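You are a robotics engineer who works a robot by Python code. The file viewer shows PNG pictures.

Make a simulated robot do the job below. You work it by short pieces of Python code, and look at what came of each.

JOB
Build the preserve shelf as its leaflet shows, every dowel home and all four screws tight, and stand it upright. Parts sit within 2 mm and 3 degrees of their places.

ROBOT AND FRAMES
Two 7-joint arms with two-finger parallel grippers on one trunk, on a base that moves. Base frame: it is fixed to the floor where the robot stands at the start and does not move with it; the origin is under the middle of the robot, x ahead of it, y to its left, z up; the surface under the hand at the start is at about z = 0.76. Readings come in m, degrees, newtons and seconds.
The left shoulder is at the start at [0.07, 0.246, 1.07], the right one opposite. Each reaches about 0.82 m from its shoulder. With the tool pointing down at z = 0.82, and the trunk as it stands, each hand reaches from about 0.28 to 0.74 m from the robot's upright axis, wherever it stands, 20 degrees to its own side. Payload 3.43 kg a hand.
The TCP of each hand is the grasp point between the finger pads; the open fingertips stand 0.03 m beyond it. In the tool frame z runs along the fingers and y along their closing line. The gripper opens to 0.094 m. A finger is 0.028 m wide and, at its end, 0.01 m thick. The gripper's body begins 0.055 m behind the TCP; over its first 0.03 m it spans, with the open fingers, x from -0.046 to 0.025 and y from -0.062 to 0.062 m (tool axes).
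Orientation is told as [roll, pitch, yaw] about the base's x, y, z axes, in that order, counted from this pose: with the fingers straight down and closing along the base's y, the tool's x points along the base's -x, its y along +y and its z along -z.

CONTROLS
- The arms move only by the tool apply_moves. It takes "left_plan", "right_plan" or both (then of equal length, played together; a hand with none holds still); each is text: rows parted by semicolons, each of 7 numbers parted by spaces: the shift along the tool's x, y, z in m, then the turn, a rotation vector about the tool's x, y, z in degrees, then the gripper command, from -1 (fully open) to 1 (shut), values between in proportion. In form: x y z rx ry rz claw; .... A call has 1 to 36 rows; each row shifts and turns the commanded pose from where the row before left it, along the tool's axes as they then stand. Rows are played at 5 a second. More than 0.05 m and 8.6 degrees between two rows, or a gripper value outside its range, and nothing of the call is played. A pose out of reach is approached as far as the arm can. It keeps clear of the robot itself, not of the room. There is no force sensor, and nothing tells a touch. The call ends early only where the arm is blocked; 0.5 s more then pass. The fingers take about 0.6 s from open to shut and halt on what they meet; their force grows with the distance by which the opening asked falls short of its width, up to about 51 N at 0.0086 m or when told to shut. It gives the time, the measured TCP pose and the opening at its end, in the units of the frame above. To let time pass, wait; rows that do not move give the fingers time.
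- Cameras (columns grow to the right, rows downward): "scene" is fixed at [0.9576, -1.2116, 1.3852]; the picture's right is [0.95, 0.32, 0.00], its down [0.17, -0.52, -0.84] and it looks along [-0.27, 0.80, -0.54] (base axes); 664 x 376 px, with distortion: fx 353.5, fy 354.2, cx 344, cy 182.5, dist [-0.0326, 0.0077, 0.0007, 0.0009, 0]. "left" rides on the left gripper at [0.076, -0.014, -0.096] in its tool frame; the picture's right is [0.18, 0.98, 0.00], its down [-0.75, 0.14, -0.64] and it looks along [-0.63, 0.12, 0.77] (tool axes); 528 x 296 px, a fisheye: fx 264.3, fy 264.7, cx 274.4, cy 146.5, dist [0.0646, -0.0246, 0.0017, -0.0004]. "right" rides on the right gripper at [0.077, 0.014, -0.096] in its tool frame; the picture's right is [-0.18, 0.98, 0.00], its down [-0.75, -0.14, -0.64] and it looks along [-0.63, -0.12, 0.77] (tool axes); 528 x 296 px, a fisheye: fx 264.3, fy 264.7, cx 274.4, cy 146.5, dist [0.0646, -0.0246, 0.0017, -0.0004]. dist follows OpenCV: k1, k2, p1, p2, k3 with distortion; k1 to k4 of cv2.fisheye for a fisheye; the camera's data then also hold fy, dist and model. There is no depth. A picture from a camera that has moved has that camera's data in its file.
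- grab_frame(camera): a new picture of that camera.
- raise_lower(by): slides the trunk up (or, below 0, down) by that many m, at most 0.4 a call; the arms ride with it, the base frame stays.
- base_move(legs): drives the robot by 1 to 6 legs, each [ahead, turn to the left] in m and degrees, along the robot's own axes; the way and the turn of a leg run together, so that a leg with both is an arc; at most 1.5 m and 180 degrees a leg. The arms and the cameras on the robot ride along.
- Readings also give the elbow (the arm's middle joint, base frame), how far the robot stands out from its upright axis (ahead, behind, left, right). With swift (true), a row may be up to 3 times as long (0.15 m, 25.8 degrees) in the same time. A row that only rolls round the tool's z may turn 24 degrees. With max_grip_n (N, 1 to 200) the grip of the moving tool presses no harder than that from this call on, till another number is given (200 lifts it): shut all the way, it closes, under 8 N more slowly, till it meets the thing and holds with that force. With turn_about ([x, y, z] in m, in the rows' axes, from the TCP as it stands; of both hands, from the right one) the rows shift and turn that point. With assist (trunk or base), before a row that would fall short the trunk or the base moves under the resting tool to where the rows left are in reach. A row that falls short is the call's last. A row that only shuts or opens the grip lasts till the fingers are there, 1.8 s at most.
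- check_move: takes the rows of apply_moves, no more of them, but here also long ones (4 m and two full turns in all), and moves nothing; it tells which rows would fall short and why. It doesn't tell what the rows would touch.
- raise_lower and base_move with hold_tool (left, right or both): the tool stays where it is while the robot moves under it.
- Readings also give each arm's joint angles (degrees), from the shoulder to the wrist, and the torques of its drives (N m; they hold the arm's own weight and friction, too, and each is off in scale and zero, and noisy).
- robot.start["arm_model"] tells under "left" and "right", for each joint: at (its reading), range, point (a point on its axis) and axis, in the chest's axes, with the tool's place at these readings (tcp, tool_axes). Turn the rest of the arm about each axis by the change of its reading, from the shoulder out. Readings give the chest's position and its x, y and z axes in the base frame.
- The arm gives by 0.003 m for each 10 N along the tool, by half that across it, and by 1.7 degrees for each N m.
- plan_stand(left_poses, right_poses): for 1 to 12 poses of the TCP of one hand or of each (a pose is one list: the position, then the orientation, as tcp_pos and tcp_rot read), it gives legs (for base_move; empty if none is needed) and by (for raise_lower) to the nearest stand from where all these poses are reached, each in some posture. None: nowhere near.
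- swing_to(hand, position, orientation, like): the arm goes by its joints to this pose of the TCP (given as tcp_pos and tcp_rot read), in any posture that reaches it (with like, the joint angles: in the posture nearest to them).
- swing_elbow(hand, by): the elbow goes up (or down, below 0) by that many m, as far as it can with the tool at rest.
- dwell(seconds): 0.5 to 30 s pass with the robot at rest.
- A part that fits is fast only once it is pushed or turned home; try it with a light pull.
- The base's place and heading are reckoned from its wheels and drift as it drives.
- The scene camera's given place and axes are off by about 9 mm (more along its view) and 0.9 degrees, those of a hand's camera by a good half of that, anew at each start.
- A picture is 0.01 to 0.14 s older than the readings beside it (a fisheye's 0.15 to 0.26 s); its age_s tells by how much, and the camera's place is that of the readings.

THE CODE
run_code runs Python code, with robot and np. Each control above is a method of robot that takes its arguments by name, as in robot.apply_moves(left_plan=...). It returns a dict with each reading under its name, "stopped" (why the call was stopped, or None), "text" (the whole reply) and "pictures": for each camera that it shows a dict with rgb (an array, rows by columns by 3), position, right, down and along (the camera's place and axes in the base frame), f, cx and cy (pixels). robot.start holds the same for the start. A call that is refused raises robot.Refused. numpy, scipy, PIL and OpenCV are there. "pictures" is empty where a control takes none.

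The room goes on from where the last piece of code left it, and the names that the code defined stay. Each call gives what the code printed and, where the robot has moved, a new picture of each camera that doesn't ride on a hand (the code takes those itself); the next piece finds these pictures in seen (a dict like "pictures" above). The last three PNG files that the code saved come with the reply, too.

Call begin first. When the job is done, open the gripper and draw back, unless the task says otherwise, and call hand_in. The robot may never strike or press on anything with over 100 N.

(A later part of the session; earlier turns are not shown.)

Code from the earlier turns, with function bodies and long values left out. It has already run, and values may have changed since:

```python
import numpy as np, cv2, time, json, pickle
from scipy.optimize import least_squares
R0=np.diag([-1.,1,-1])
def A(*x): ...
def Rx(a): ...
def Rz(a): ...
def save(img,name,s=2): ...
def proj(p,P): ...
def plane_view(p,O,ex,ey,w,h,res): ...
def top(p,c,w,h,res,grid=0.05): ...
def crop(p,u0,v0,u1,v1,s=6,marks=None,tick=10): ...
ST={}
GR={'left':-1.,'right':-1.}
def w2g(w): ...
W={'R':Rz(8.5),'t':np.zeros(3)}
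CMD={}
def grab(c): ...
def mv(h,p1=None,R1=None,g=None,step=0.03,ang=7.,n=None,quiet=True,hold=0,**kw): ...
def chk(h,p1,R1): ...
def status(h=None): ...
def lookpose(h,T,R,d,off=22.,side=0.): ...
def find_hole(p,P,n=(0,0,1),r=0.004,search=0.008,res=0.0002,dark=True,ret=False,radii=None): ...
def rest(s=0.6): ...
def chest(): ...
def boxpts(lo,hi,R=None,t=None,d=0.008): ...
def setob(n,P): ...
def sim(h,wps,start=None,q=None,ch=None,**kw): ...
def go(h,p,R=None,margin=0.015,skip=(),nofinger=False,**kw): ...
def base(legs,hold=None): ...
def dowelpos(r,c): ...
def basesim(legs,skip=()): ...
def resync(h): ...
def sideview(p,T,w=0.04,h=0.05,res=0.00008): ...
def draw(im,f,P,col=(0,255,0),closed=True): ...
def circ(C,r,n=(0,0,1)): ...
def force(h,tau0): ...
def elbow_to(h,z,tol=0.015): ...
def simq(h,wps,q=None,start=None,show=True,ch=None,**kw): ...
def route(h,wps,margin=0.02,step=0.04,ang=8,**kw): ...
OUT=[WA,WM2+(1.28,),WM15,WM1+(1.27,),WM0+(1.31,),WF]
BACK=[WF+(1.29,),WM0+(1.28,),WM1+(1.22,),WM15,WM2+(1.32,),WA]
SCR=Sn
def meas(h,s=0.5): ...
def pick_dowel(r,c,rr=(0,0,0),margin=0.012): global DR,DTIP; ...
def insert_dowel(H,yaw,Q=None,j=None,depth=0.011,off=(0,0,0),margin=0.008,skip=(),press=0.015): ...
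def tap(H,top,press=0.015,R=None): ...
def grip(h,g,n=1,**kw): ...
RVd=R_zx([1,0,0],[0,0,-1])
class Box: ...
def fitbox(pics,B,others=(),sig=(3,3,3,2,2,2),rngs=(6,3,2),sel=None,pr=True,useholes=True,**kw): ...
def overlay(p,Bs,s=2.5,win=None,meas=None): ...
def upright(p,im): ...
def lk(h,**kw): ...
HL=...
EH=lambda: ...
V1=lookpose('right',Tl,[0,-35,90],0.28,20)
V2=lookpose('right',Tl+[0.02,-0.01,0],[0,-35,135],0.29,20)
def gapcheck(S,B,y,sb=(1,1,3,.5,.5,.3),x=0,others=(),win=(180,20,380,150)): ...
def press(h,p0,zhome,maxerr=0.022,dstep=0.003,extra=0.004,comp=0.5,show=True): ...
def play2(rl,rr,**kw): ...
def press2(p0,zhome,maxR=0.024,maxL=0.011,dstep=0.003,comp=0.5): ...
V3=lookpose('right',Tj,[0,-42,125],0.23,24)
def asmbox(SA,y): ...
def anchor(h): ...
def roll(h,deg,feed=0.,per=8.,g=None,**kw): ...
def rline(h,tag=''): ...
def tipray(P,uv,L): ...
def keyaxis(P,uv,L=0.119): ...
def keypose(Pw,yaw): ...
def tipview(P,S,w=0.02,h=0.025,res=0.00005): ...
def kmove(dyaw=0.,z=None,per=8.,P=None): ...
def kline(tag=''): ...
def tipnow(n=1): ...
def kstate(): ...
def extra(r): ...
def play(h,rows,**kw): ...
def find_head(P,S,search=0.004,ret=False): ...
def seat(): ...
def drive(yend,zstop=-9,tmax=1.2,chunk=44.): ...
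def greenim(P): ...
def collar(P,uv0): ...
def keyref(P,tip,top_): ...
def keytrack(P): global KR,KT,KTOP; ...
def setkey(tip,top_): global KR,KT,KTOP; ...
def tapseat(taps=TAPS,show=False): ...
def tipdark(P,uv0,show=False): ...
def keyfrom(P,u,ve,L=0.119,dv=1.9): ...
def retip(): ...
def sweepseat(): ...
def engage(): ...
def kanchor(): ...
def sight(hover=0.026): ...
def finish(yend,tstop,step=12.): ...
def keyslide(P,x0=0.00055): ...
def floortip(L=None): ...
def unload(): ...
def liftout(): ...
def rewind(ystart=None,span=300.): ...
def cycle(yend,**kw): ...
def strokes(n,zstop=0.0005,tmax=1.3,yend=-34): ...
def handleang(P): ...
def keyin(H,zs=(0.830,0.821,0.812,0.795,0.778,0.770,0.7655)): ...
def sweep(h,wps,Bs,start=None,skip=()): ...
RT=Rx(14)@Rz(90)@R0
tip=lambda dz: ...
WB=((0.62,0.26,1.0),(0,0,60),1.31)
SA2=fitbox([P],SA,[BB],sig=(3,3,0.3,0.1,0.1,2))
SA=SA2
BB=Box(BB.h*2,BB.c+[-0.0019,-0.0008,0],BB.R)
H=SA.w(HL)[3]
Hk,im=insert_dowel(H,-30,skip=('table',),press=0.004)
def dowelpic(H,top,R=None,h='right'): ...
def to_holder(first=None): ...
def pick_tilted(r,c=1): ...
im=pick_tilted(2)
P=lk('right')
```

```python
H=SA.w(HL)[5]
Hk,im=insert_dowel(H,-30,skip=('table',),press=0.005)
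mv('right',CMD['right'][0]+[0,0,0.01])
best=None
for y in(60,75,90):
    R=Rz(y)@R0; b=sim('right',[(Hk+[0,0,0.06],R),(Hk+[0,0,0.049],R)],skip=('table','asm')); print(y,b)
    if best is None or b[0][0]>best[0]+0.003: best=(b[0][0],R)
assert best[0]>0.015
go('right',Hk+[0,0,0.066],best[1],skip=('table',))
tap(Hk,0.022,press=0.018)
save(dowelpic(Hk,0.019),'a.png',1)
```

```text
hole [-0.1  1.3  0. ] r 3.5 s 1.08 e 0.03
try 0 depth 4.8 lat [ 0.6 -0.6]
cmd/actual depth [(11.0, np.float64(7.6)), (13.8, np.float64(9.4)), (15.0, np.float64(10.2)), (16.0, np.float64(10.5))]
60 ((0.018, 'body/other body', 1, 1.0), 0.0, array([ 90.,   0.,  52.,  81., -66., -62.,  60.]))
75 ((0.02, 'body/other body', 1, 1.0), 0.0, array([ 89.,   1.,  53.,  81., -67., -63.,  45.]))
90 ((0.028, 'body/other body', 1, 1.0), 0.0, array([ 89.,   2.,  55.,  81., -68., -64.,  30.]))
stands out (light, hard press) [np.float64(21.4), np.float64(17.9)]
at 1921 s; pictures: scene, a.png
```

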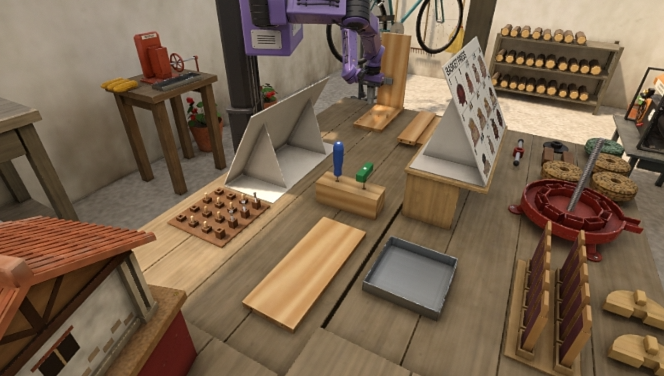

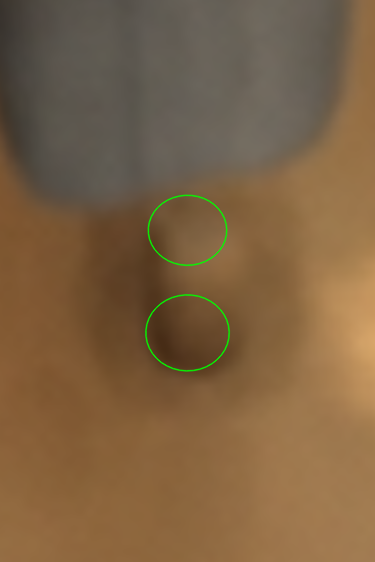

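```python
print(V1,V2,V3)
mv('right',CMD['right'][0]+[0,-0.03,0.03])
dV=A(-0.002,0.349-0.415,0)
VV=[(V1[0]+dV,V1[1]),(V2[0]+dV,V2[1])]
print(simq('right',VV,skip=('table',)))
```

```text
(array([0.6077, 0.3047, 0.9353]), array([[-0.    , -1.    ,  0.    ],
       [-0.8192,  0.    ,  0.5736],
       [-0.5736,  0.    , -0.8192]])) (array([0.7116, 0.3181, 0.9411]), array([[ 0.5792, -0.7071, -0.4056],
       [-0.5792, -0.7071,  0.4056],
       [-0.5736,  0.    , -0.8192]])) (array([0.6844, 0.348 , 0.8795]), array([[ 0.4263, -0.8192, -0.3838],
       [-0.6087, -0.5736,  0.5481],
       [-0.6691,  0.    , -0.7431]]))
[0.606 0.239 0.935] (0.078, 'fore/leaflet', 0, 1.0) 0.0001 [  99.   51.   54.  123. -102.  -33.   22.]  el [ 0.61 -0.17  1.25]
[0.71  0.252 0.941] (0.099, 'fore/leaflet', 0, 0.17) 0.0001 [ 87.  38.  72.  80. -31. -73. -65.]  el [ 0.63 -0.1   1.21]
((0.078, 'fore/leaflet', 0, 1.0), 0.0001, np.float64(20.630470729932156))
at 1922 s; pictures: scene
```

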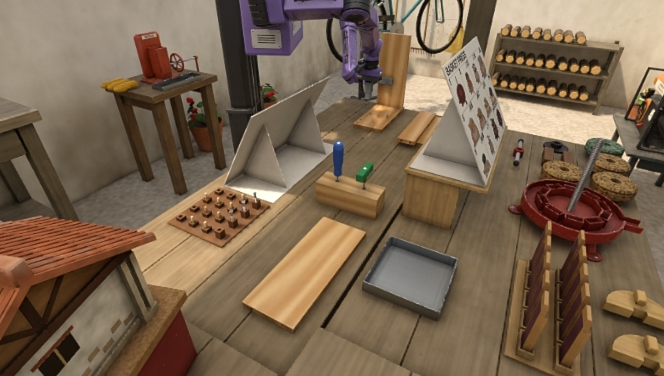

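```python
go('right',*VV[0],skip=('table',)); P=lk('right')
SA3=fitbox([P],SA,[BB],sig=(2,2,0.5,0.2,0.2,1)); print(SA3)
ims=[]
for H in SA3.w(HL)[[3,5]]:
    im,f=sideview(P,H+[0,0,0.01],0.03,0.045); draw(im,f,circ(H,0.0035)); draw(im,f,circ(H+[0,0,0.019],0.003)); ims.append(im)
save(np.hstack(ims),'a.png',1); save(upright(P,overlay(P,[SA3,BB],2)),'b.png',1)
```

```text
fit dx [ 0.71  0.67  0.49  0.05 -0.   -0.08] sd [0.07 0.33 0.2  0.15 0.18 0.08] n 86 holes 1 med 0.05
Box c=[609.8 367.9 768.5] mm R=[ 0.06  0.   -0.12]
at 1924 s; pictures: scene, a.png, b.png
```

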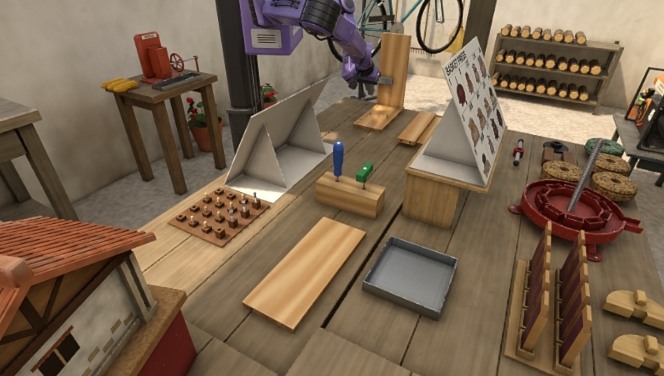

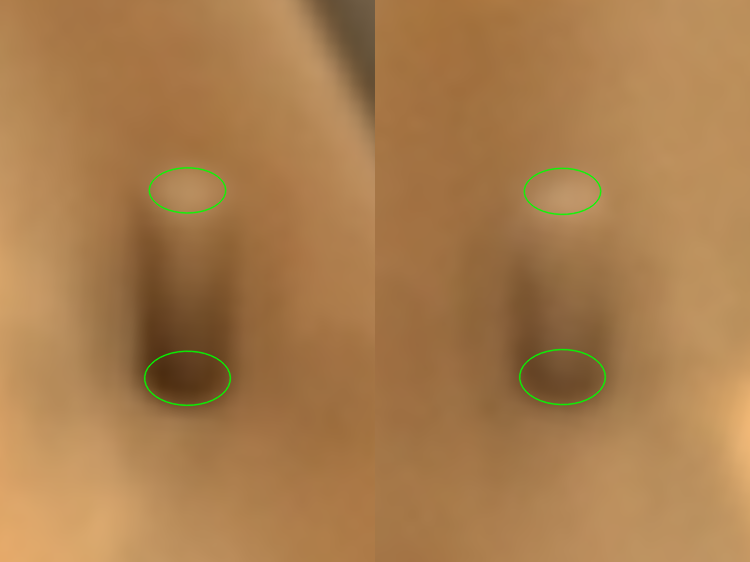

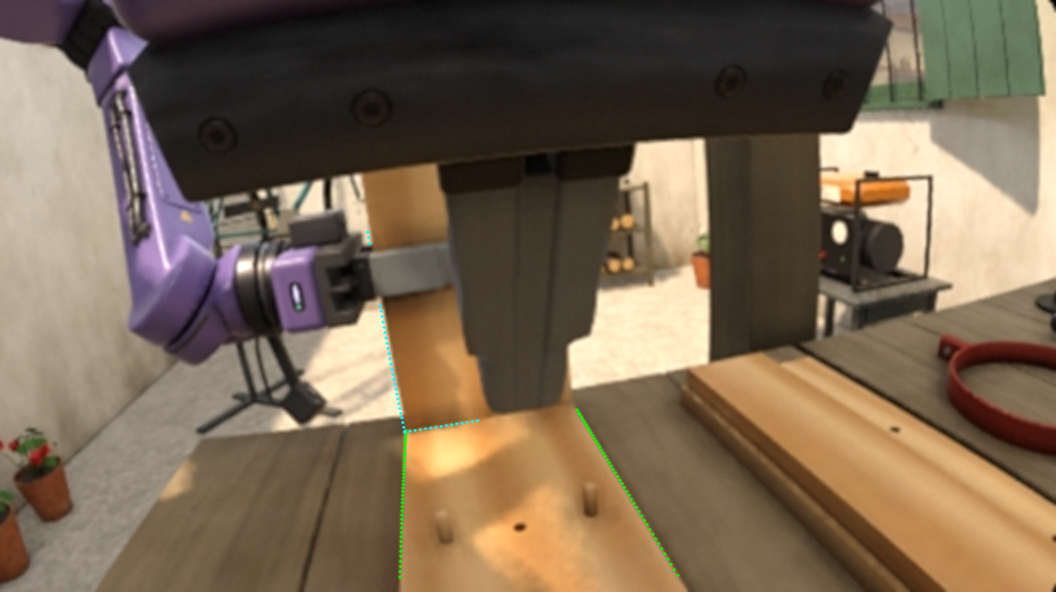

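```python
route('right',[WB]+OUT[1:5]); anchor('right')
views=[]
for T,yaw,d,pt in [((0.80,-0.55,0.776),-20,0.40,0),((0.58,-0.70,0.76),-60,0.42,0)]:
    p,R=lookpose('right',T,Rz(yaw)@R0,d,off=12); print(p,sim('right',[(p,R)]),chk('right',p,R))
im=top(seen_:=grab('scene'),(0.65,-0.55,0.768),0.8,0.8,0.0009); save(im,'a.png',1)
```

```text
[ 0.7063 -0.4942  1.0334] ((0.129, 'cam/leaflet', 0, 0.6), 0.0, array([ 49., 110., 108.,  62., -40., -93.,  24.])) every row is in reach
[ 0.541  -0.5882  1.0351] ((0.129, 'body/leaflet', 0, 0.12), 0.0, array([ 53., 126.,  85.,  62., -28., -84.,  37.])) every row is in reach
at 1939 s; pictures: scene, a.png
```

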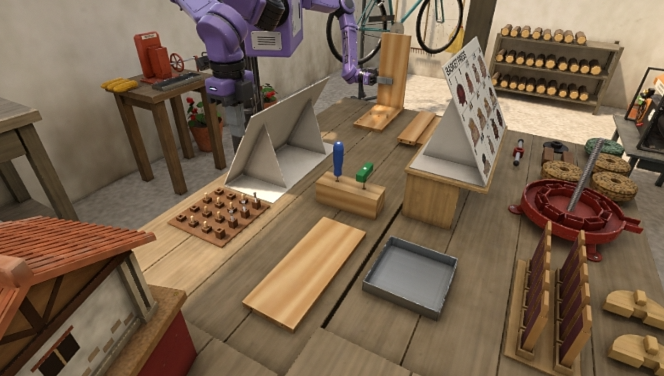

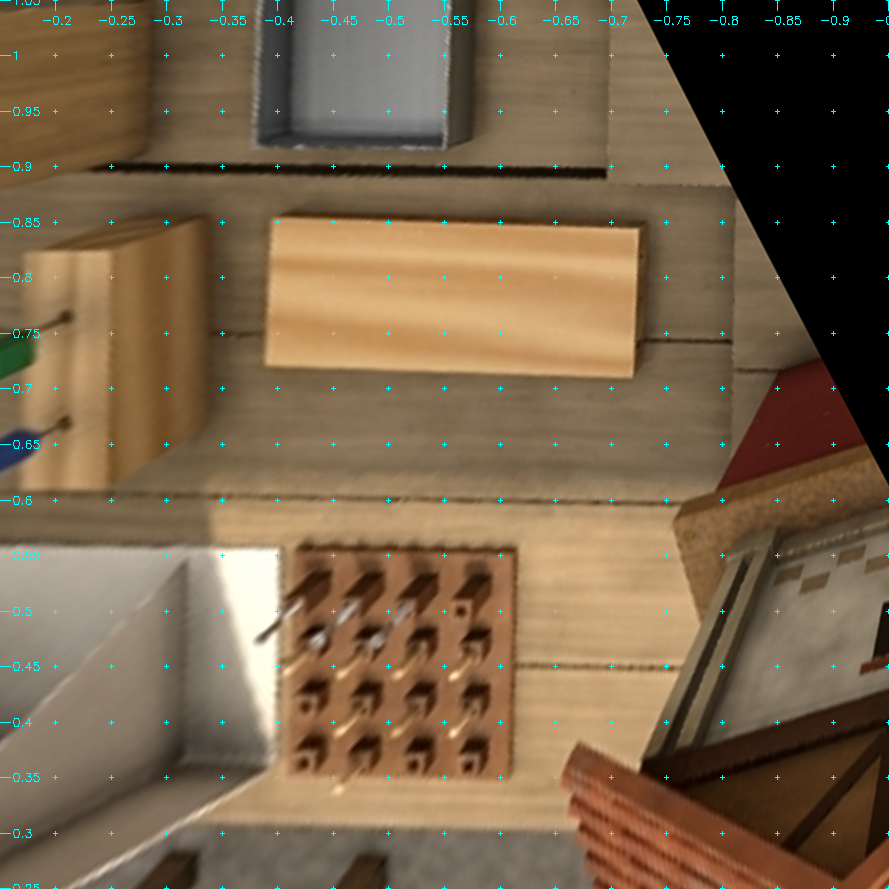

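```python
views=[]
for T,yaw,d in [((0.80,-0.55,0.776),-20,0.40),((0.60,-0.70,0.76),-60,0.42),((0.42,-0.70,0.76),-90,0.42)]:
    p,R=lookpose('right',T,Rz(yaw)@R0,d,off=12); go('right',p,R); views.append(lk('right'))
B2=Box([0.13,0.328,0.016],[0.80,-0.55,0.768],Rz(-1.5))
for rg in((14,8,4),(6,3,2)): B2=fitbox(views,B2,sig=(10,10,0.3,0.1,0.1,3),rngs=rg,useholes=False)
print(B2)
save(np.vstack([overlay(v,[B2],1.5) for v in views]),'a.png',1)
save(top(views[1],(0.58,-0.66,0.76),0.6,0.7,0.0007),'b.png',1)
save(top(views[2],(0.45,-0.66,0.76),0.6,0.6,0.0007),'c.png',1)
```

```text
fit dx [  7.37 -11.3   -2.49  -1.01  -0.06  -1.06] sd [0.13 0.12 0.19 0.1  0.07 0.06] n 504 holes 0 med 0.30
fit dx [-0.53  0.15  0.32 -0.07  0.07 -0.1 ] sd [0.16 0.16 0.23 0.1  0.1  0.07] n 496 holes 0 med 0.27
Box c=[ 806.8 -561.1  765.8] mm R=[-1.08 -0.02 -2.66]
at 1946 s; pictures: scene, a.png, b.png, c.png
```

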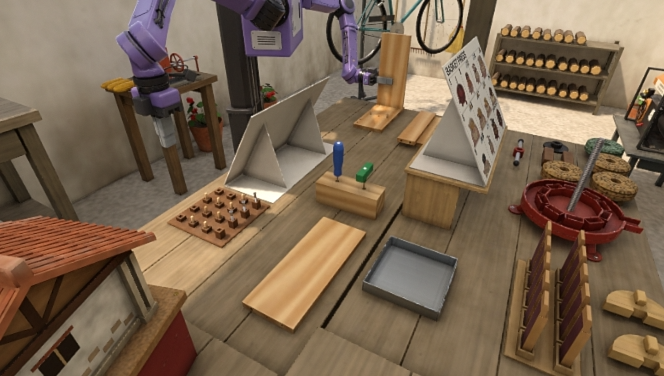

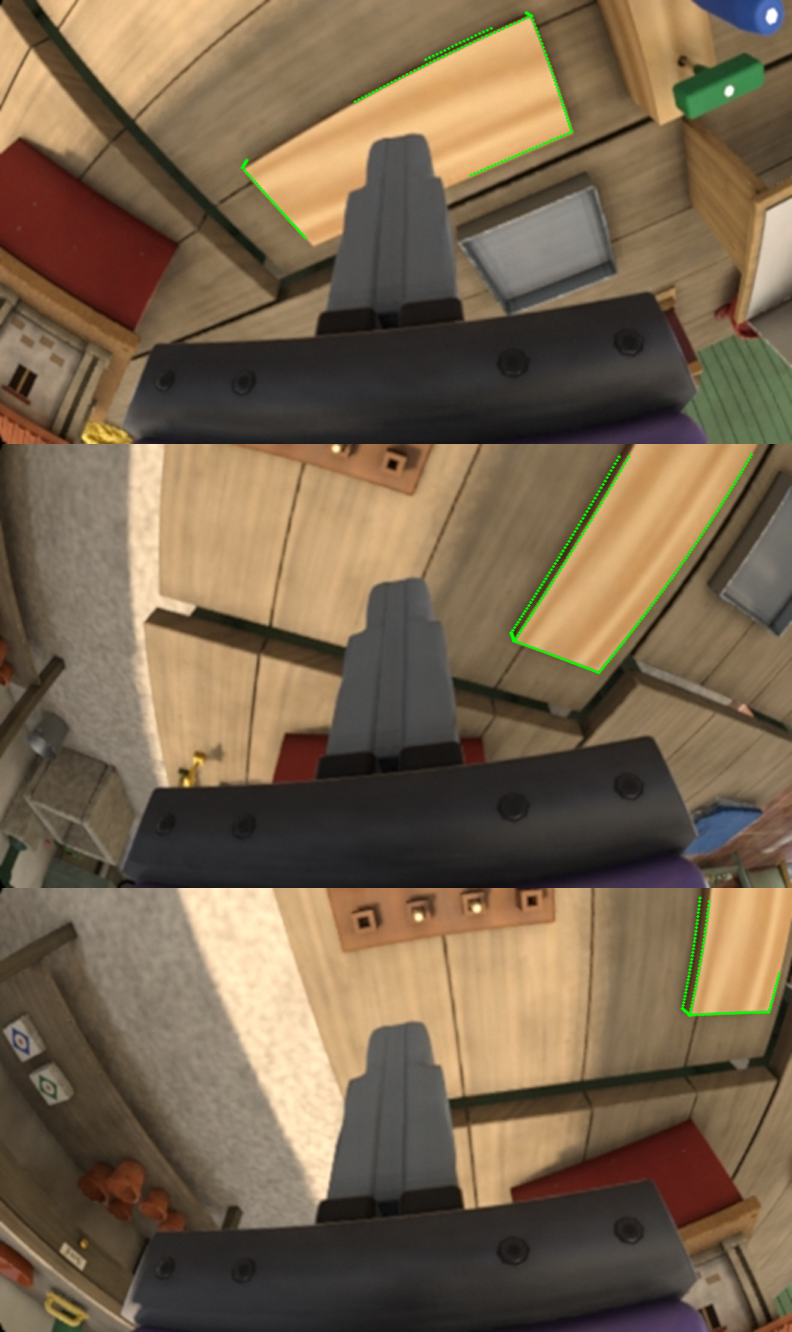

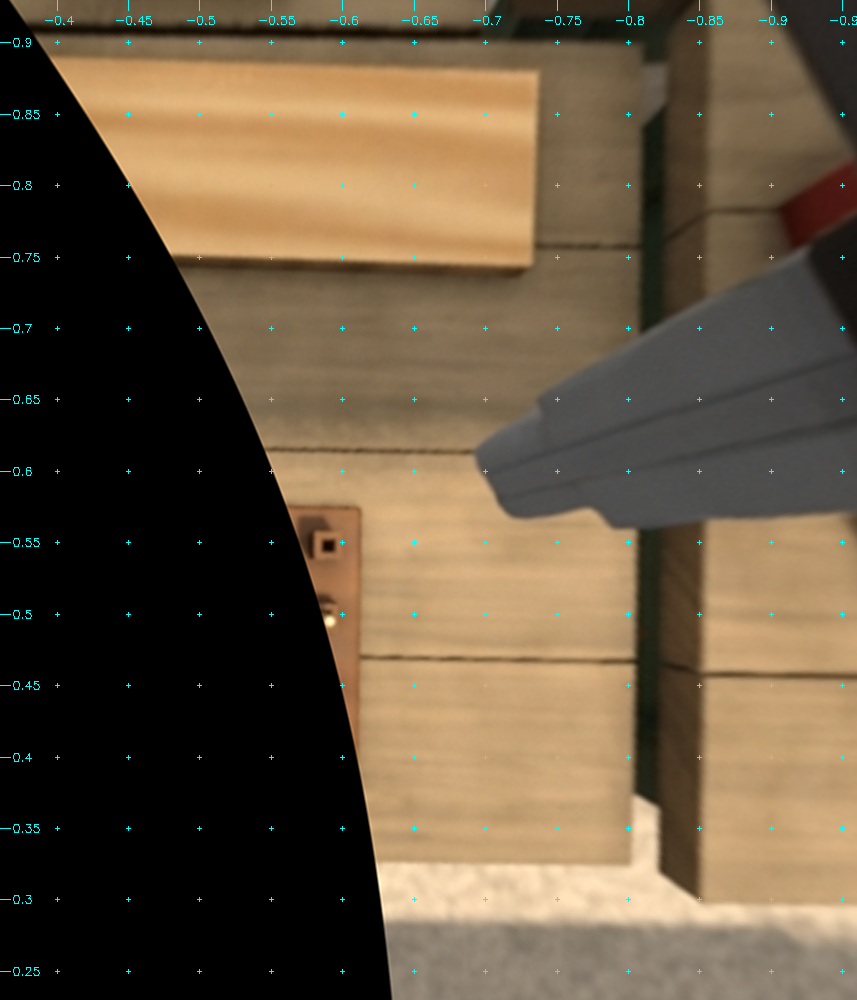

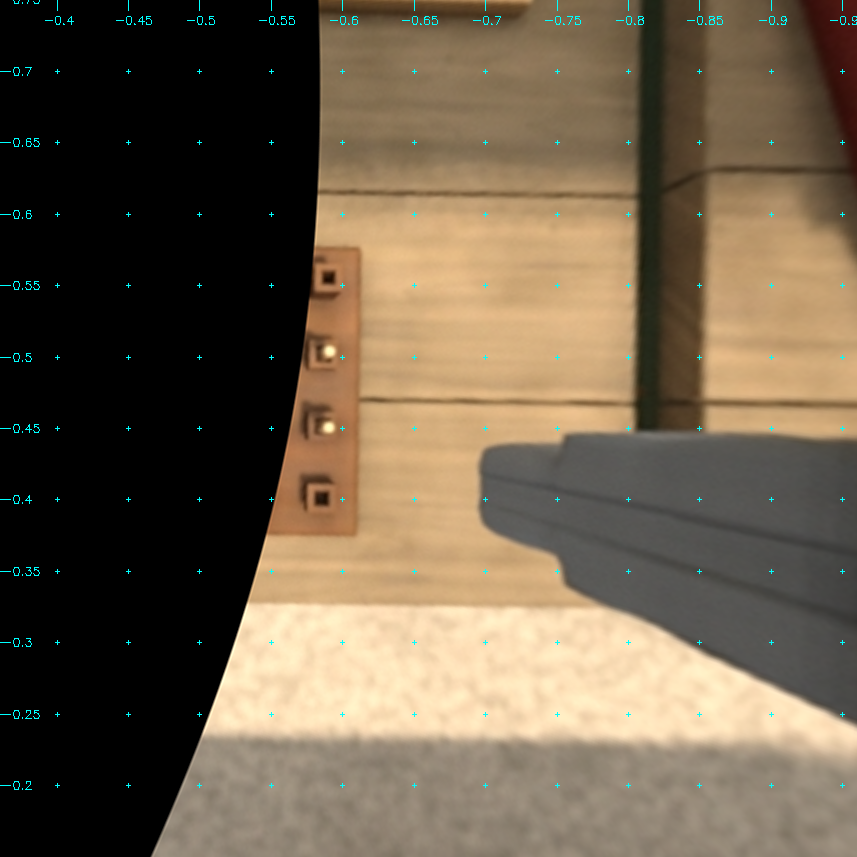

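```python
setob('holder',boxpts([0.374,-0.612,0.76],[0.578,-0.408,0.817]))
setob('tray',boxpts([0.93,-0.58,0.76],[1.12,-0.38,0.80]))
GRl=GR['left']; GR['left']=w2g(0.06)
RM=Rx(-90)@RVd
LT=[((0.49,0.49,0.90),RVd),((0.47,0.47,0.96),RM),((0.50,0.36,1.0),RM),((0.62,0.33,1.10),Rz(10)@RM),((0.70,0.36,1.22),Rz(15)@RM,1.3)]
print(simq('left',LT)); GR['left']=GRl
status()
```

```text
[0.49 0.49 0.9 ] (0.02, 'finger/asm', 0, 0.25) 0.0 [ 80.  54.  31. 117. -96.  92. -65.]  el [0.21 0.67 1.17]
[0.47 0.47 0.96] (0.033, 'finger/asm', 0, 0.33) 0.0 [ 91.  60.  24. 132. -95.  89.  18.]  el [0.18 0.68 1.21]
[0.5  0.36 1.  ] (0.045, 'finger/asm', 0, 0.2) 0.0 [ 80.  43.  44. 138. -83. 104.  -6.]  el [0.27 0.65 1.17]
[0.62 0.33 1.1 ] (0.101, 'fore/asm', 0, 1.0) 0.0 [ 88.  28.  67. 128. -51. 108. -17.]  el [0.34 0.6  1.21]
[0.7  0.36 1.22] (0.099, 'fore/asm', 0, 0.33) 0.0 [ 97.  27.  82. 116. -26.  95. -22.] [106.  25.  74. 116. -22.  94. -14.] el [0.35 0.59 1.3 ]
((0.02, 'finger/asm', 0, 0.25), 0, np.float64(6.4706565084385375))
left [0.5876 0.4896 0.9006] [-161.8  -89.5  161.7] w 0.0202 q [80.8, 41.1, 37.9, 104.8, -82.6, 85.3, -58.6] el [0.278  0.6435 1.1701]
right [ 0.4419 -0.5835  1.035 ] [  0.    0.1 -90.1] w 0.0002 q [50.2, 139.2, 75.5, 73.6, -23.9, -75.7, 54.9] el [ 0.2895 -0.3154  1.3517]
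chest [0.1812 0.1375 1.2288] base [0.1978, 0.1089, 15.8]
at 1946 s; pictures: none, as the robot has not moved
```

```python
mv('left',(0.588,0.49,0.9005),step=0.003); grip('left',w2g(0.06),3)
mv('left',(0.49,0.49,0.9005),step=0.015)
route('left',LT[1:],step=0.03,ang=6); anchor('left')
wp=[((0.52,-0.50,1.12),(0,0,-30)),((0.62,-0.25,1.24),(0,0,10),1.36)]
print(simq('right',wp)); route('right',wp); anchor('right'); status(); print(ST['stands out'] if 'stands out' in ST else [k for k in ST])
print(basesim([[0,65.8],[-0.44,0],[0,-66]]))
```

```text
[ 0.52 -0.5   1.12] (0.108, 'finger/leaflet', 0, 1.0) 0.0001 [ 59. 146.  99.  91. -35. -97.  28.]  el [ 0.25 -0.3   1.35]
[ 0.62 -0.25  1.24] (0.092, 'finger/leaflet', 0, 0.25) 0.0 [  54.  138.  139.  114.  -15. -121.   46.] [  56.  136.  139.  114.  -15. -123.   48.] el [ 0.3  -0.31  1.36]
((0.092, 'finger/leaflet', 0, 0.25), 0.0001, np.float64(1.1269426845497321))
left [0.7009 0.3615 1.22  ] [-90.2   0.3 105. ] w 0.0602 q [106.2, 25.3, 74.0, 116.3, -21.9, 94.4, -13.6] el [0.3447 0.5879 1.297 ]
right [ 0.62   -0.2506  1.2393] [-0.   0.2  9.9] w 0.0002 q [55.6, 135.8, 139.4, 113.9, -14.4, -124.7, 49.6] el [ 0.3    -0.3168  1.356 ]
chest [0.1802 0.1384 1.2276] base [0.1978, 0.1089, 15.8]
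[0.597, 0.272, 0.41, 0.595]
((0.051, 'left', 'body/asm', 0, 0.18), array([ 0.1802, -0.3016,  1.2277]), 24.0)
at 1966 s; pictures: scene
```

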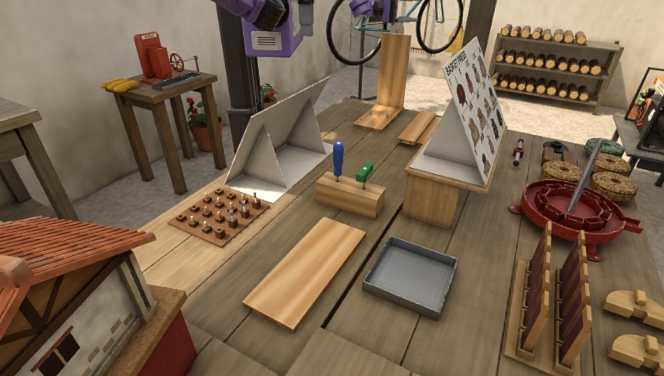

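```python
go('left',CMD['left'][0]+[0,0,0.04])
print(basesim([[0,65.8],[-0.44,0],[0,-66]]))
HOME_BASE=(chest()[0].copy(),24.2); W0={k:v.copy() for k,v in W.items()}
base([[0,65.8],[-0.44,0]]); print(ST['text'][-300:])
```

```text
((0.092, 'left', 'body/asm', 0, 0.18), array([ 0.1801, -0.3018,  1.2276]), 24.0)
chest [ 0.1656 -0.3005  1.2272] heading 88.2
 about the tool's z of: [210.0, -260.0]
trunk travel left (down, up): [-0.81, 0.03]
robot x, y, heading: [0.1978, 0.1089, 15.8]
stands out: [0.596, 0.272, 0.412, 0.594]
chest position: [0.1986, 0.1101, 1.2276]
chest axes: [[0.9627, 0.2706, -0.0001], [-0.2706, 0.9627, 0.0002], [0.0001, -0.0002, 1.0]]
at 1973 s; pictures: scene
```

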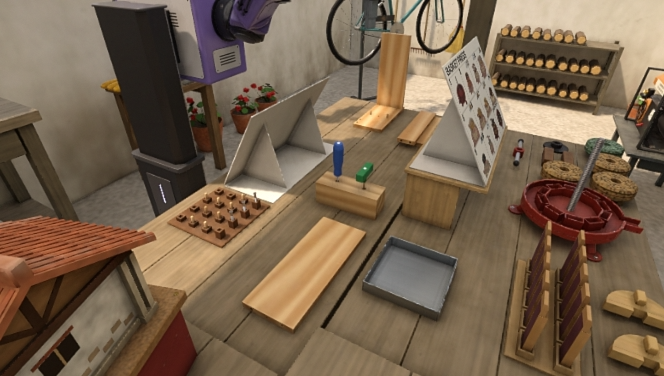

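```python
print(basesim([[0,-64]]))
base([[0,-64]]); status()
for h in('left','right'): resync(h)
wp=[((0.62,-0.66,1.05),(0,0,0),1.28),((0.60,-0.66,0.98),(0,0,-80))]
print(simq('right',wp))
```

```text
((0.144, 'chest', 'leaflet', 0, 0.41), array([ 0.1656, -0.3005,  1.2272]), 24.2)
chest [ 0.1669 -0.301   1.2278] heading 25.1
left [ 0.6808 -0.0701  1.2602] [-89.8  -0.2 105.7] w 0.0602 q [110.0, 26.3, 77.5, 116.2, -15.0, 92.4, -16.8] el [0.3141 0.153  1.3145]
right [ 0.6114 -0.6826  1.2395] [ 0.1  0.  11.3] w 0.0002 q [55.7, 135.9, 139.4, 113.9, -14.3, -124.7, 49.1] el [ 0.2907 -0.7529  1.3561]
chest [ 0.1669 -0.301   1.2278] base [0.1214, -0.3211, 16.7]
[ 0.62 -0.66  1.05] (0.155, 'body/house', 0, 0.88) 0.0 [ 66. 128. 106. 128. -52. -95.  54.] [ 72. 128. 103. 128. -52. -99.  56.] el [ 0.31 -0.78  1.28]
[ 0.6  -0.66  0.98] (0.14, 'finger/holder', 0, 1.0) 0.0 [ 59. 129.  97. 130. -65. -76. 129.]  el [ 0.32 -0.77  1.31]
((0.14, 'finger/holder', 0, 1.0), 0, np.float64(13.585596310672088))
at 1979 s; pictures: scene
```

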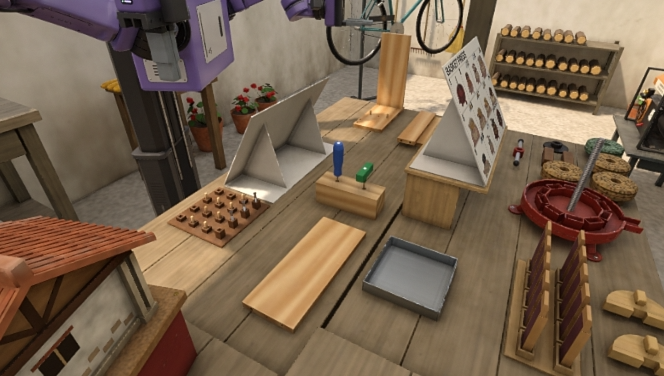

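```python
grip('right',-1,1)
go('right',(0.62,-0.62,1.08),(0,0,20)); elbow_to('right',1.32)
vs=[]
for T,yaw,d in [((0.55,-0.50,0.80),20,0.32),((0.80,-0.50,0.776),20,0.38)]:
    p,R=lookpose('right',T,Rz(yaw)@R0,d,off=14); print(p,sim('right',[(p,R)])); go('right',p,R); vs.append(lk('right'))
KEYTOP=A(0.8175,-0.2916,0.8963)
ims=[]
for v in vs:
    im=overlay(v,[B2],2)
    for X in list(SCR[:3])+[KEYTOP]: cv2.drawMarker(im,tuple(int(x) for x in (proj(v,X)+.5)*2),(0,255,0),cv2.MARKER_CROSS,7,1)
    ims.append(im)
save(np.vstack(ims),'a.png',1)
```

```text
[ 0.4891 -0.5097  0.9918] ((0.055, 'body/leaflet', 0, 1.0), 0.0705, array([ 51., 112., 109., 143., -56., -89.,  62.]))
Traceback (most recent call last):
  File "code174", line 5, in <module>
    p,R=lookpose('right',T,Rz(yaw)@R0,d,off=14); print(p,sim('right',[(p,R)])); go('right',p,R); vs.append(lk('right'))
                                                                                ~~^^^^^^^^^^^^^
RuntimeError: right hand would fall short: row 1 (row 1: joint 4 at its end (1 is at the shoulder); short by 0.122 m and 0.0 degrees; the last pose is in reach with the trunk moved by -0.25 m; with assist the robot looks for a place from which the rows are in reach)
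at 1983 s; pictures: scene
```

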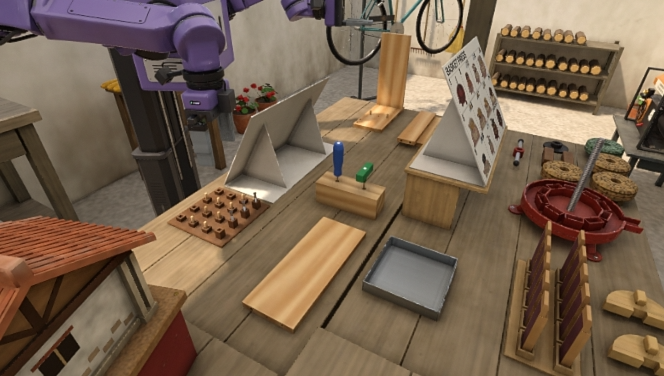

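```python
vs=[]
for p,yaw in [((0.64,-0.60,0.98),100),((0.72,-0.53,1.04),15)]:
    R=Rz(yaw)@R0; print(p,sim('right',[(p,R)])); go('right',p,R); vs.append(lk('right'))
KEYTOP=A(0.8175,-0.2916,0.8963)
ims=[]
for v in vs:
    im=overlay(v,[B2],2)
    for X in list(SCR[:3])+[KEYTOP]: cv2.drawMarker(im,tuple(int(x) for x in (proj(v,X)+.5)*2),(0,255,0),cv2.MARKER_CROSS,7,1)
    ims.append(im)
save(np.vstack(ims),'a.png',1)
```

```text
(0.64, -0.6, 0.98) ((0.129, 'fore/house', 0, 1.0), 0.0, array([ 72., 115.,  93., 128., -66., -89., -34.]))
(0.72, -0.53, 1.04) ((0.104, 'elbow/house', 0, 1.0), 0.0, array([  68.,   94.,  111.,  115.,  -54., -108.,   66.]))
at 1990 s; pictures: scene, a.png
```

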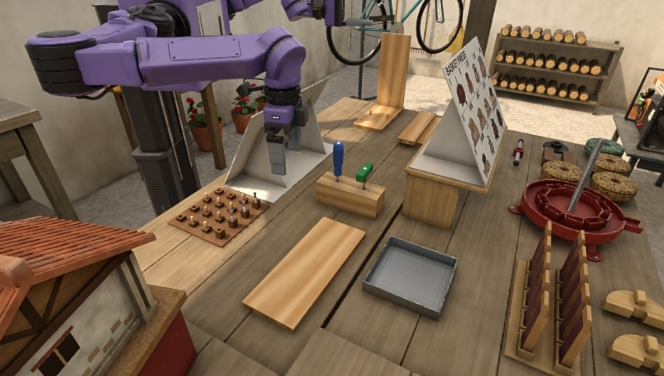

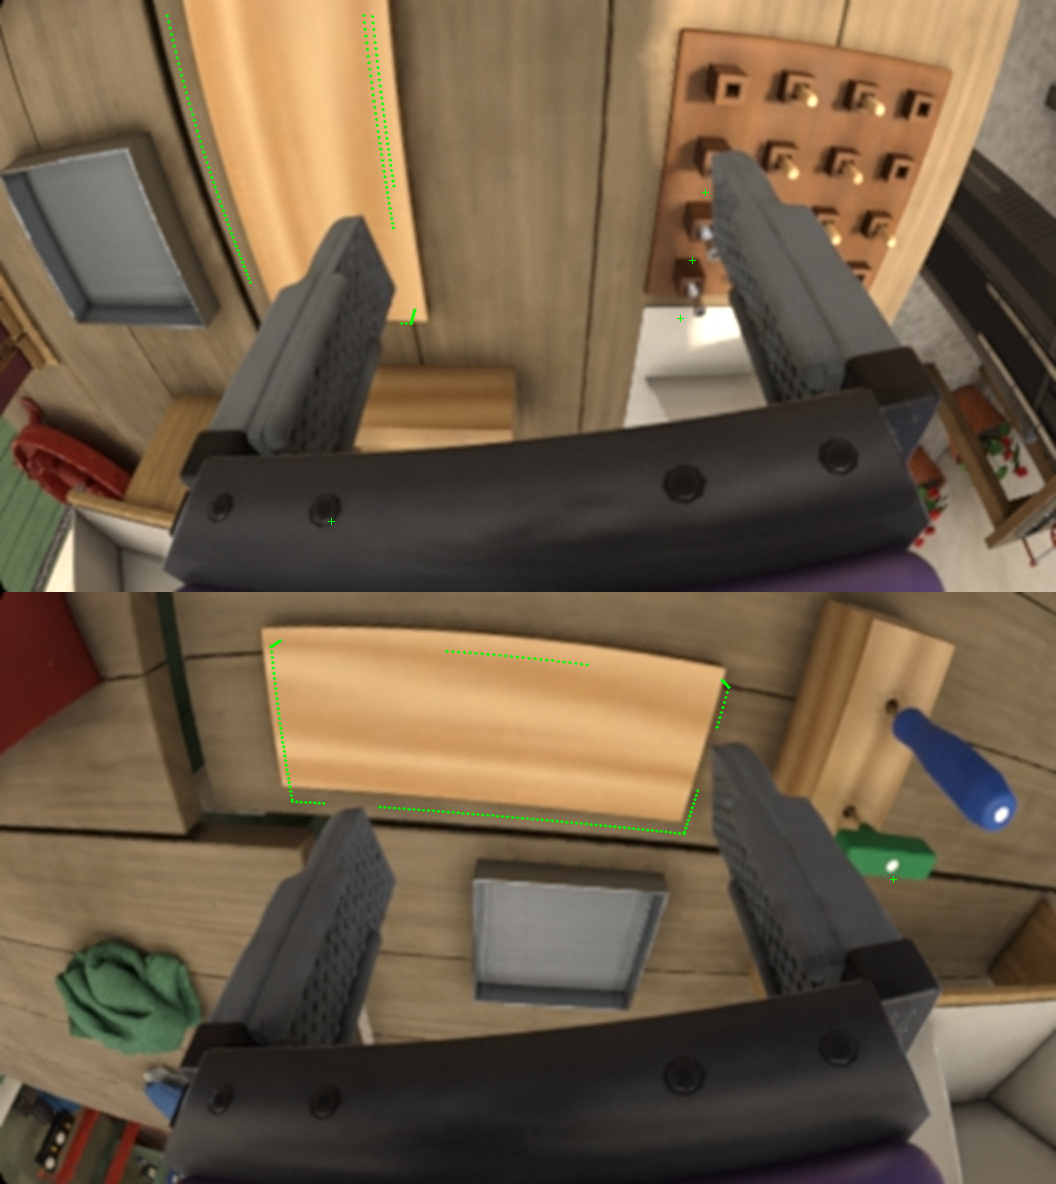

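```python
def wapply(Rc,tc):
    "new world = Rc*old + tc"
    W['R']=Rc@W['R']; W['t']=Rc@W['t']+tc
    for h in CMD: CMD[h]=(Rc@CMD[h][0]+tc,Rc@CMD[h][1])
def wfix(model,meas_,apply=True):
    M=A(model)[:,:2]; Q=A(meas_)[:,:2]; a=M-M.mean(0); b=Q-Q.mean(0)
    th=np.degrees(np.arctan2((b[:,0]*a[:,1]-b[:,1]*a[:,0]).sum(),(a*b).sum())); Rc=Rz(th); tc=np.r_[M.mean(0)-Rc[:2,:2]@Q.mean(0),0]
    print('turn %.2f shift'%th,np.round((M-Q).mean(0)*1e3,1),'res',np.round(np.linalg.norm(Q@Rc[:2,:2].T+tc[:2]-M,axis=1)*1e3,1))
    if apply: wapply(Rc,tc)
    return Rc,tc
def flatfit(vs,B,big=True,others=()):
    for rg in(((14,8,4),(6,3,2)) if big else ((6,3,2),)): B=fitbox(vs,B,others,sig=(10,10,0.02,0.005,0.005,4),rngs=rg,useholes=False,pr=False)
    n=sum(len(m[0]) for m in B.M); print(B,'n',n); return B
B2m=Box(B2.h*2,[0.8062,-0.560,0.768],Rz(-2.66)); B2m=flatfit(views,B2m,False)
Bn=flatfit(vs,Box(B2.h*2,B2m.c+[-0.013,-0.005,0],B2m.R))
k=find_hole(vs[1],KEYTOP+[-0.012,-0.003,0],r=0.0045,dark=False,search=0.008); print(k['P'])
s0=find_head(vs[0],SCR[0]+[-0.013,-0.005,0],search=0.008); print(s0['P'],SCR[0])
cs=A([[0.065,0.164,0],[-0.065,0.164,0],[0.065,-0.164,0],[-0.065,-0.164,0]])
wfix(np.vstack([B2m.w(cs),KEYTOP,SCR[0]]),np.vstack([Bn.w(cs),k['P'],s0['P']]),apply=False)
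save(np.vstack([overlay(v,[Bn],1.5) for v in vs]),'a.png',1)
```

```text
Box c=[ 806.5 -561.8  767.2] mm R=[-0.    0.   -2.26] n 510
Box c=[ 792.1 -567.8  767.2] mm R=[-0.   -0.   -2.55] n 246
[ 0.8071 -0.2988  0.8963]
[ 0.5282 -0.4434  0.816 ] [ 0.5501 -0.4387  0.816 ]
turn 0.31 shift [15.  6.] res [0.9 0.9 1.1 1.1 3.6 7.4]
at 1990 s; pictures: a.png
```

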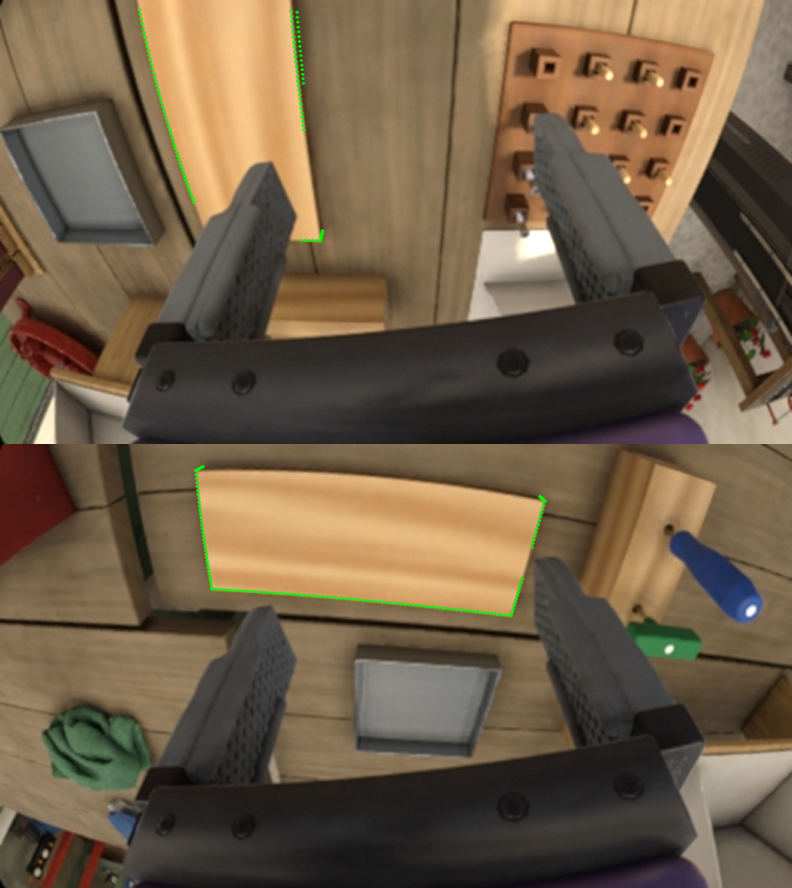

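```python
Rc,tc=wfix(np.vstack([B2m.w(cs),KEYTOP]),np.vstack([Bn.w(cs),k['P']])); B2=Bn.tf(tc,Rc); B2=Box(B2.h*2,[*B2.c[:2],0.768],B2.R); print(B2)
def byaw(B): return float(np.degrees(np.arctan2(B.R[1,0],B.R[0,0])))
def drag(h,p0,yaw0,p1,yaw1,zc=0.802,margin=0.03):
    R0_=Rz(yaw0)@R0; R1_=Rz(yaw1)@R0
    b=simq(h,[(A(*p0[:2],0.85),R0_),(A(*p0[:2],zc),R0_),(A(*p1[:2],zc),R1_)],show=False,skip=('table',)); print(b); assert b[0][0]>margin and b[1]<1e-3
    go(h,A(*p0[:2],0.85),R0_); anchor(h); mv(h,A(*p0[:2],zc+0.008),step=0.015); rest(0.5); tau=A(ST[h+'_joint torques']); mv(h,A(*p0[:2],zc),step=0.003); t,_=meas(h); print('contact z %.4f'%t[2],np.round(force(h,tau),1))
    go(h,A(*p1[:2],zc),R1_,step=0.008,ang=2,skip=('table',)); t,_=meas(h); print('end',np.round((t-CMD[h][0])*1e3,1))
    mv(h,A(*p1[:2],zc+0.012),step=0.004); mv(h,A(*p1[:2],0.86))
def seeboard(B,p=(0.68,-0.62,1.06),yaw=10):
    go('right',p,Rz(yaw)@R0); v=lk('right'); return v
y=byaw(B2); drag('right',B2.w([0,-0.12,0]),90+y,(0.685,-0.695),90-32)
v=seeboard(B2)
g=Box(B2.h*2,[0.745,-0.59,0.768],Rz(-28)); save(overlay(v,[g],2),'a.png',1); save(top(v,(0.73,-0.6,0.776),0.6,0.5,0.0007),'b.png',1)
```

```text
turn 0.46 shift [13.6  6.2] res [1.  0.9 0.4 0.2 1.7]
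Box c=[ 806.1 -561.6  768. ] mm R=[-0.   -0.   -2.08]
((0.068, 'finger/holder', 0, 1.0), 0, np.float64(46.67316918204361))
contact z 0.8063 [-0.1 -1.7  9.2]
end [0.5 0.3 3.9]
at 2006 s; pictures: scene, a.png, b.png
```

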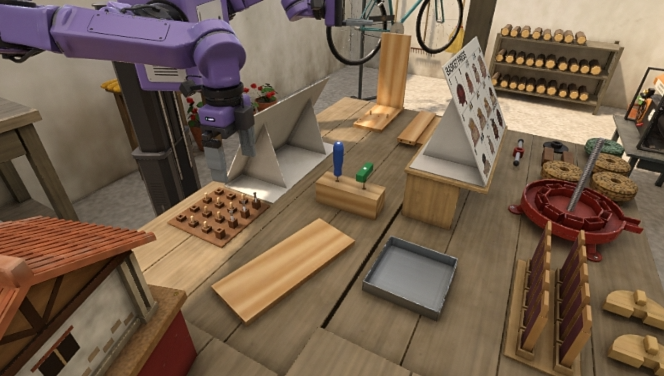

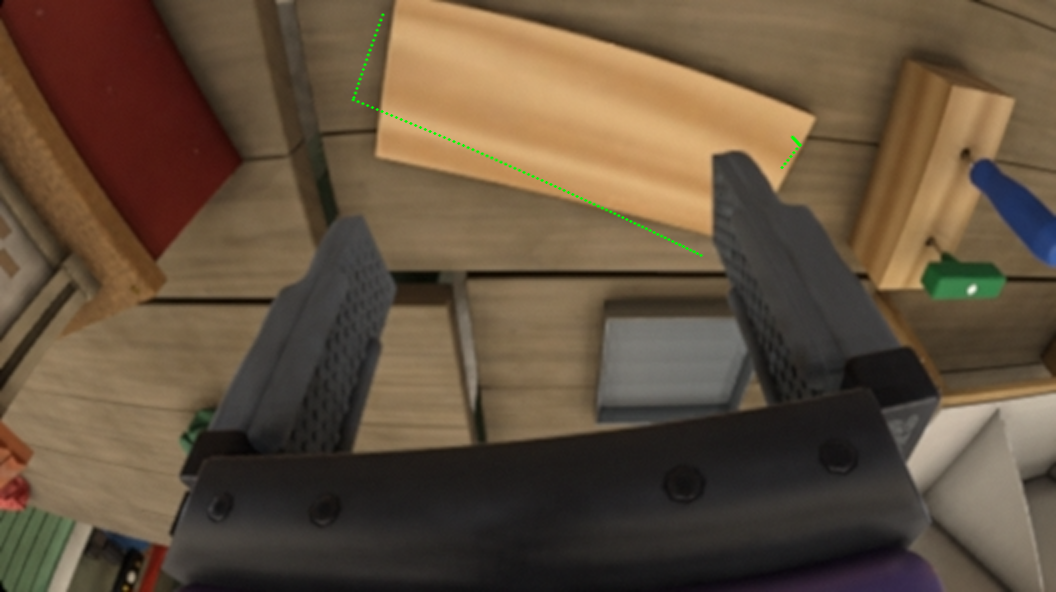

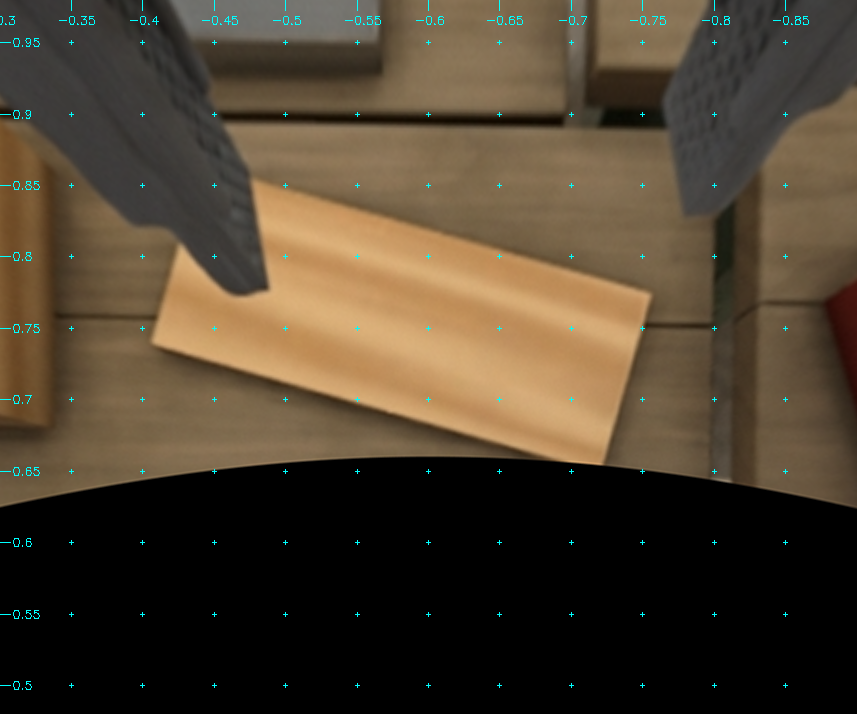

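```python
B2=flatfit([v],Box(B2.h*2,[0.756,-0.581,0.768],Rz(-16)))
RECT=[(0.374,-0.612,0.578,-0.408),(0.675,-0.335,0.875,-0.25),(0.0,-1.2,1.3,-0.822),(0.90,-1.2,1.3,0.0)]
_e=np.linspace(-1,1,17); OUTL=np.vstack([np.c_[_e*0.065,_e*0+s*0.164] for s in(1,-1)]+[np.c_[np.linspace(-1,1,41)*0+s*0.065,np.linspace(-1,1,41)*0.164] for s in(1,-1)])
def clr2(x):
    c,s=np.cos(x[2]),np.sin(x[2]); Q=OUTL@A([[c,s],[-s,c]])+x[:2]
    return min(np.linalg.norm(np.maximum(np.maximum(A(r[:2])-Q,Q-A(r[2:])),0),axis=1).min() for r in RECT)
def slide(x,ly,d,rho=0.16,n=6,lx=0):
    x=A(x).copy(); cl=9
    for i in range(n):
        c,s=np.cos(x[2]),np.sin(x[2]); r=A(lx*c-s*ly,lx*s+c*ly); k=A(-r[1],r[0]); f=np.linalg.solve(np.eye(2)+np.outer(k,k)/rho**2,A(d)/n)
        x[:2]+=f; x[2]+=k@f/rho**2; cl=min(cl,clr2(x))
    return x,cl
def plan_drags(x0,N,ends,goal=A(0.68,-0.71,-np.pi/2)):
    from scipy.optimize import minimize
    def run(u):
        x=x0; cl=[]
        for i in range(N): x,c=slide(x,ends[i],u[2*i:2*i+2]); cl.append(c)
        return x,A(cl)
    def res(u):
        x,cl=run(u); return np.r_[(x[0]-goal[0])*3,(x[1]-goal[1])*30,(x[2]-goal[2])*5,np.maximum(0.028-cl,0)*60,u*0.5]
    u0=np.concatenate([(A(-0.04,-0.005) if e<0 else A(0.01,-0.05)) for e in ends]); s=least_squares(res,u0,diff_step=None,max_nfev=60)
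    x=x0
    for i in range(N): x,c=slide(x,ends[i],s.x[2*i:2*i+2]); print(ends[i],np.round(s.x[2*i:2*i+2],3),'->',np.round(x[:2],3),round(np.degrees(x[2])),'cl %.3f'%c)
    return s.x.reshape(-1,2)
x0=A(*B2.c[:2],np.radians(byaw(B2))); print(clr2(x0))
for N,e0 in((5,-1),(6,1),(7,-1)):
    print(N); plan_drags(x0,N,[0.135*e0*(-1)**i for i in range(N)])
```

```text
Box c=[ 756.8 -580.7  768. ] mm R=[ -0.    -0.   -15.95] n 113
0.03564874864310208
5
-0.135 [-0.096  0.005] -> [ 0.695 -0.59 ] -32 cl 0.023
0.135 [ 0.053 -0.081] -> [ 0.718 -0.648] -48 cl 0.016
-0.135 [-0.063  0.017] -> [ 0.668 -0.647] -57 cl 0.014
0.135 [ 0.059 -0.102] -> [ 0.707 -0.705] -78 cl 0.019
-0.135 [-0.08  0.02] -> [ 0.63  -0.699] -84 cl 0.022
6
0.135 [ 0.057 -0.056] -> [ 0.785 -0.626] -29 cl 0.000
-0.135 [-0.08   0.016] -> [ 0.731 -0.628] -42 cl 0.000
0.135 [ 0.036 -0.082] -> [ 0.743 -0.683] -57 cl 0.000
-0.135 [-0.061  0.048] -> [ 0.696 -0.661] -69 cl 0.000
0.135 [ 0.012 -0.099] -> [ 0.699 -0.72 ] -87 cl 0.028
-0.135 [-0.021  0.018] -> [ 0.678 -0.71 ] -90 cl 0.031
7
-0.135 [-0.07  0.  ] -> [ 0.712 -0.59 ] -28 cl 0.038
0.135 [ 0.034 -0.052] -> [ 0.726 -0.63 ] -37 cl 0.023
-0.135 [-0.037  0.035] -> [ 0.705 -0.609] -46 cl 0.021
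0.135 [ 0.021 -0.082] -> [ 0.707 -0.665] -60 cl 0.019
-0.135 [-0.047  0.017] -> [ 0.667 -0.661] -66 cl 0.016
0.135 [ 0.022 -0.104] -> [ 0.677 -0.724] -85 cl 0.020
-0.135 [0.005 0.032] -> [ 0.683 -0.705] -91 cl 0.025
at 2006 s; pictures: none, as the robot has not moved
```

```python
def B2at(x): return Box([0.13,0.328,0.016],[x[0],x[1],0.768],Rz(np.degrees(x[2])))
def xof(B): return A(*B.c[:2],np.radians(byaw(B)))
def coarse(v,x,rng=0.03,ra=8):
    res=0.001; c=A(x[0],x[1],0.776); im=plane_view(v,c,[1,0,0],[0,1,0],0.5,0.5,res).astype(np.float32)
    g=cv2.GaussianBlur(im[...,0]-im[...,2]*0.8,(0,0),2.0); ok_=cv2.erode((im.sum(2)>5).astype(np.uint8),np.ones((9,9))); best=(-1e9,None)
    Nn=np.where((np.abs(OUTL[:,1])>0.1639)[:,None]&(np.arange(len(OUTL))<34)[:,None],np.c_[OUTL[:,0]*0,np.sign(OUTL[:,1])],np.c_[np.sign(OUTL[:,0]),OUTL[:,0]*0])
    D=np.stack(np.meshgrid(*[np.arange(-rng,rng+1e-9,0.002)]*2),-1).reshape(-1,1,2)
    for a in np.radians(np.arange(-ra,ra+.1,1.)):
        cs_,s=np.cos(x[2]+a),np.sin(x[2]+a); M=A([[cs_,s],[-s,cs_]]); sc=0; m=1; vals=[]
        for sg in(-1,1):
            I=np.clip(np.round(((OUTL+sg*Nn*0.004)@M+D)/res+249.5).astype(int),0,499); vals.append(g[I[...,1],I[...,0]]); m=m*ok_[I[...,1],I[...,0]]
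        sc=(np.clip(vals[0]-vals[1],-10,25)*m).sum(1); i=sc.argmax()
        if sc[i]>best[0]: best=(sc[i],A(x[0]+D[i,0,0],x[1]+D[i,0,1],x[2]+a))
    return best[1]
def drag1(ly,d,lx=0):
    global B2,v
    x0=xof(B2); xp,cl=slide(x0,ly,d,lx=lx); p0=B2.w([lx,ly,0]); yw=float(np.clip(90+byaw(B2),10,60))
    drag('right',p0,yw,p0[:2]+A(d),yw+np.degrees(xp[2]-x0[2]),margin=0.02)
    v=seeboard(B2,(0.62,-0.66,1.08),10); xg=coarse(v,x0+(xp-x0)*0.85); B2=flatfit([v],B2at(xg),False); x=xof(B2)
    print('pred',np.round(xp[:2],3),round(np.degrees(xp[2]),1),'got',np.round(x[:2],3),round(np.degrees(x[2]),1),'clear %.3f'%clr2(x),'contact moved',np.round((B2.w([lx,ly,0])-p0)[:2],3))
grip('right',1,2)
drag1(-0.135,(-0.07,0.0)); save(overlay(v,[B2],2),'a.png',1)
drag1(0.135,(0.034,-0.052)); save(overlay(v,[B2],2),'b.png',1)
```

```text
((0.067, 'fore/house', 0, 1.0), 0, np.float64(42.27594677657285))
contact z 0.8062 [-1.6 -0.6 10.4]
end [1.4 1.3 4.2]
Box c=[ 711.7 -589.   768. ] mm R=[ -0.    0.  -26.3] n 114
pred [ 0.712 -0.59 ] -27.5 got [ 0.712 -0.589] -26.3 clear 0.045 contact moved [-0.068  0.   ]
((0.079, 'body/tkey', 0, 0.5), 0, np.float64(35.94780775470123))
contact z 0.8065 [-1.7 -1.4  8.2]
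right at [ 0.8024 -0.5154  0.8062] [ 0.4 -0.2 50.3] err mm [-3.1  4.6  4.2] deg [0.4 0.2 0.1] w 0.0
end [-2.6  3.8  4.7]
Box c=[ 728.6 -626.9  768. ] mm R=[ -0.     0.   -33.37] n 102
pred [ 0.726 -0.629] -36.1 got [ 0.729 -0.627] -33.4 clear 0.022 contact moved [ 0.031 -0.046]
at 2036 s; pictures: scene, a.png, b.png
```

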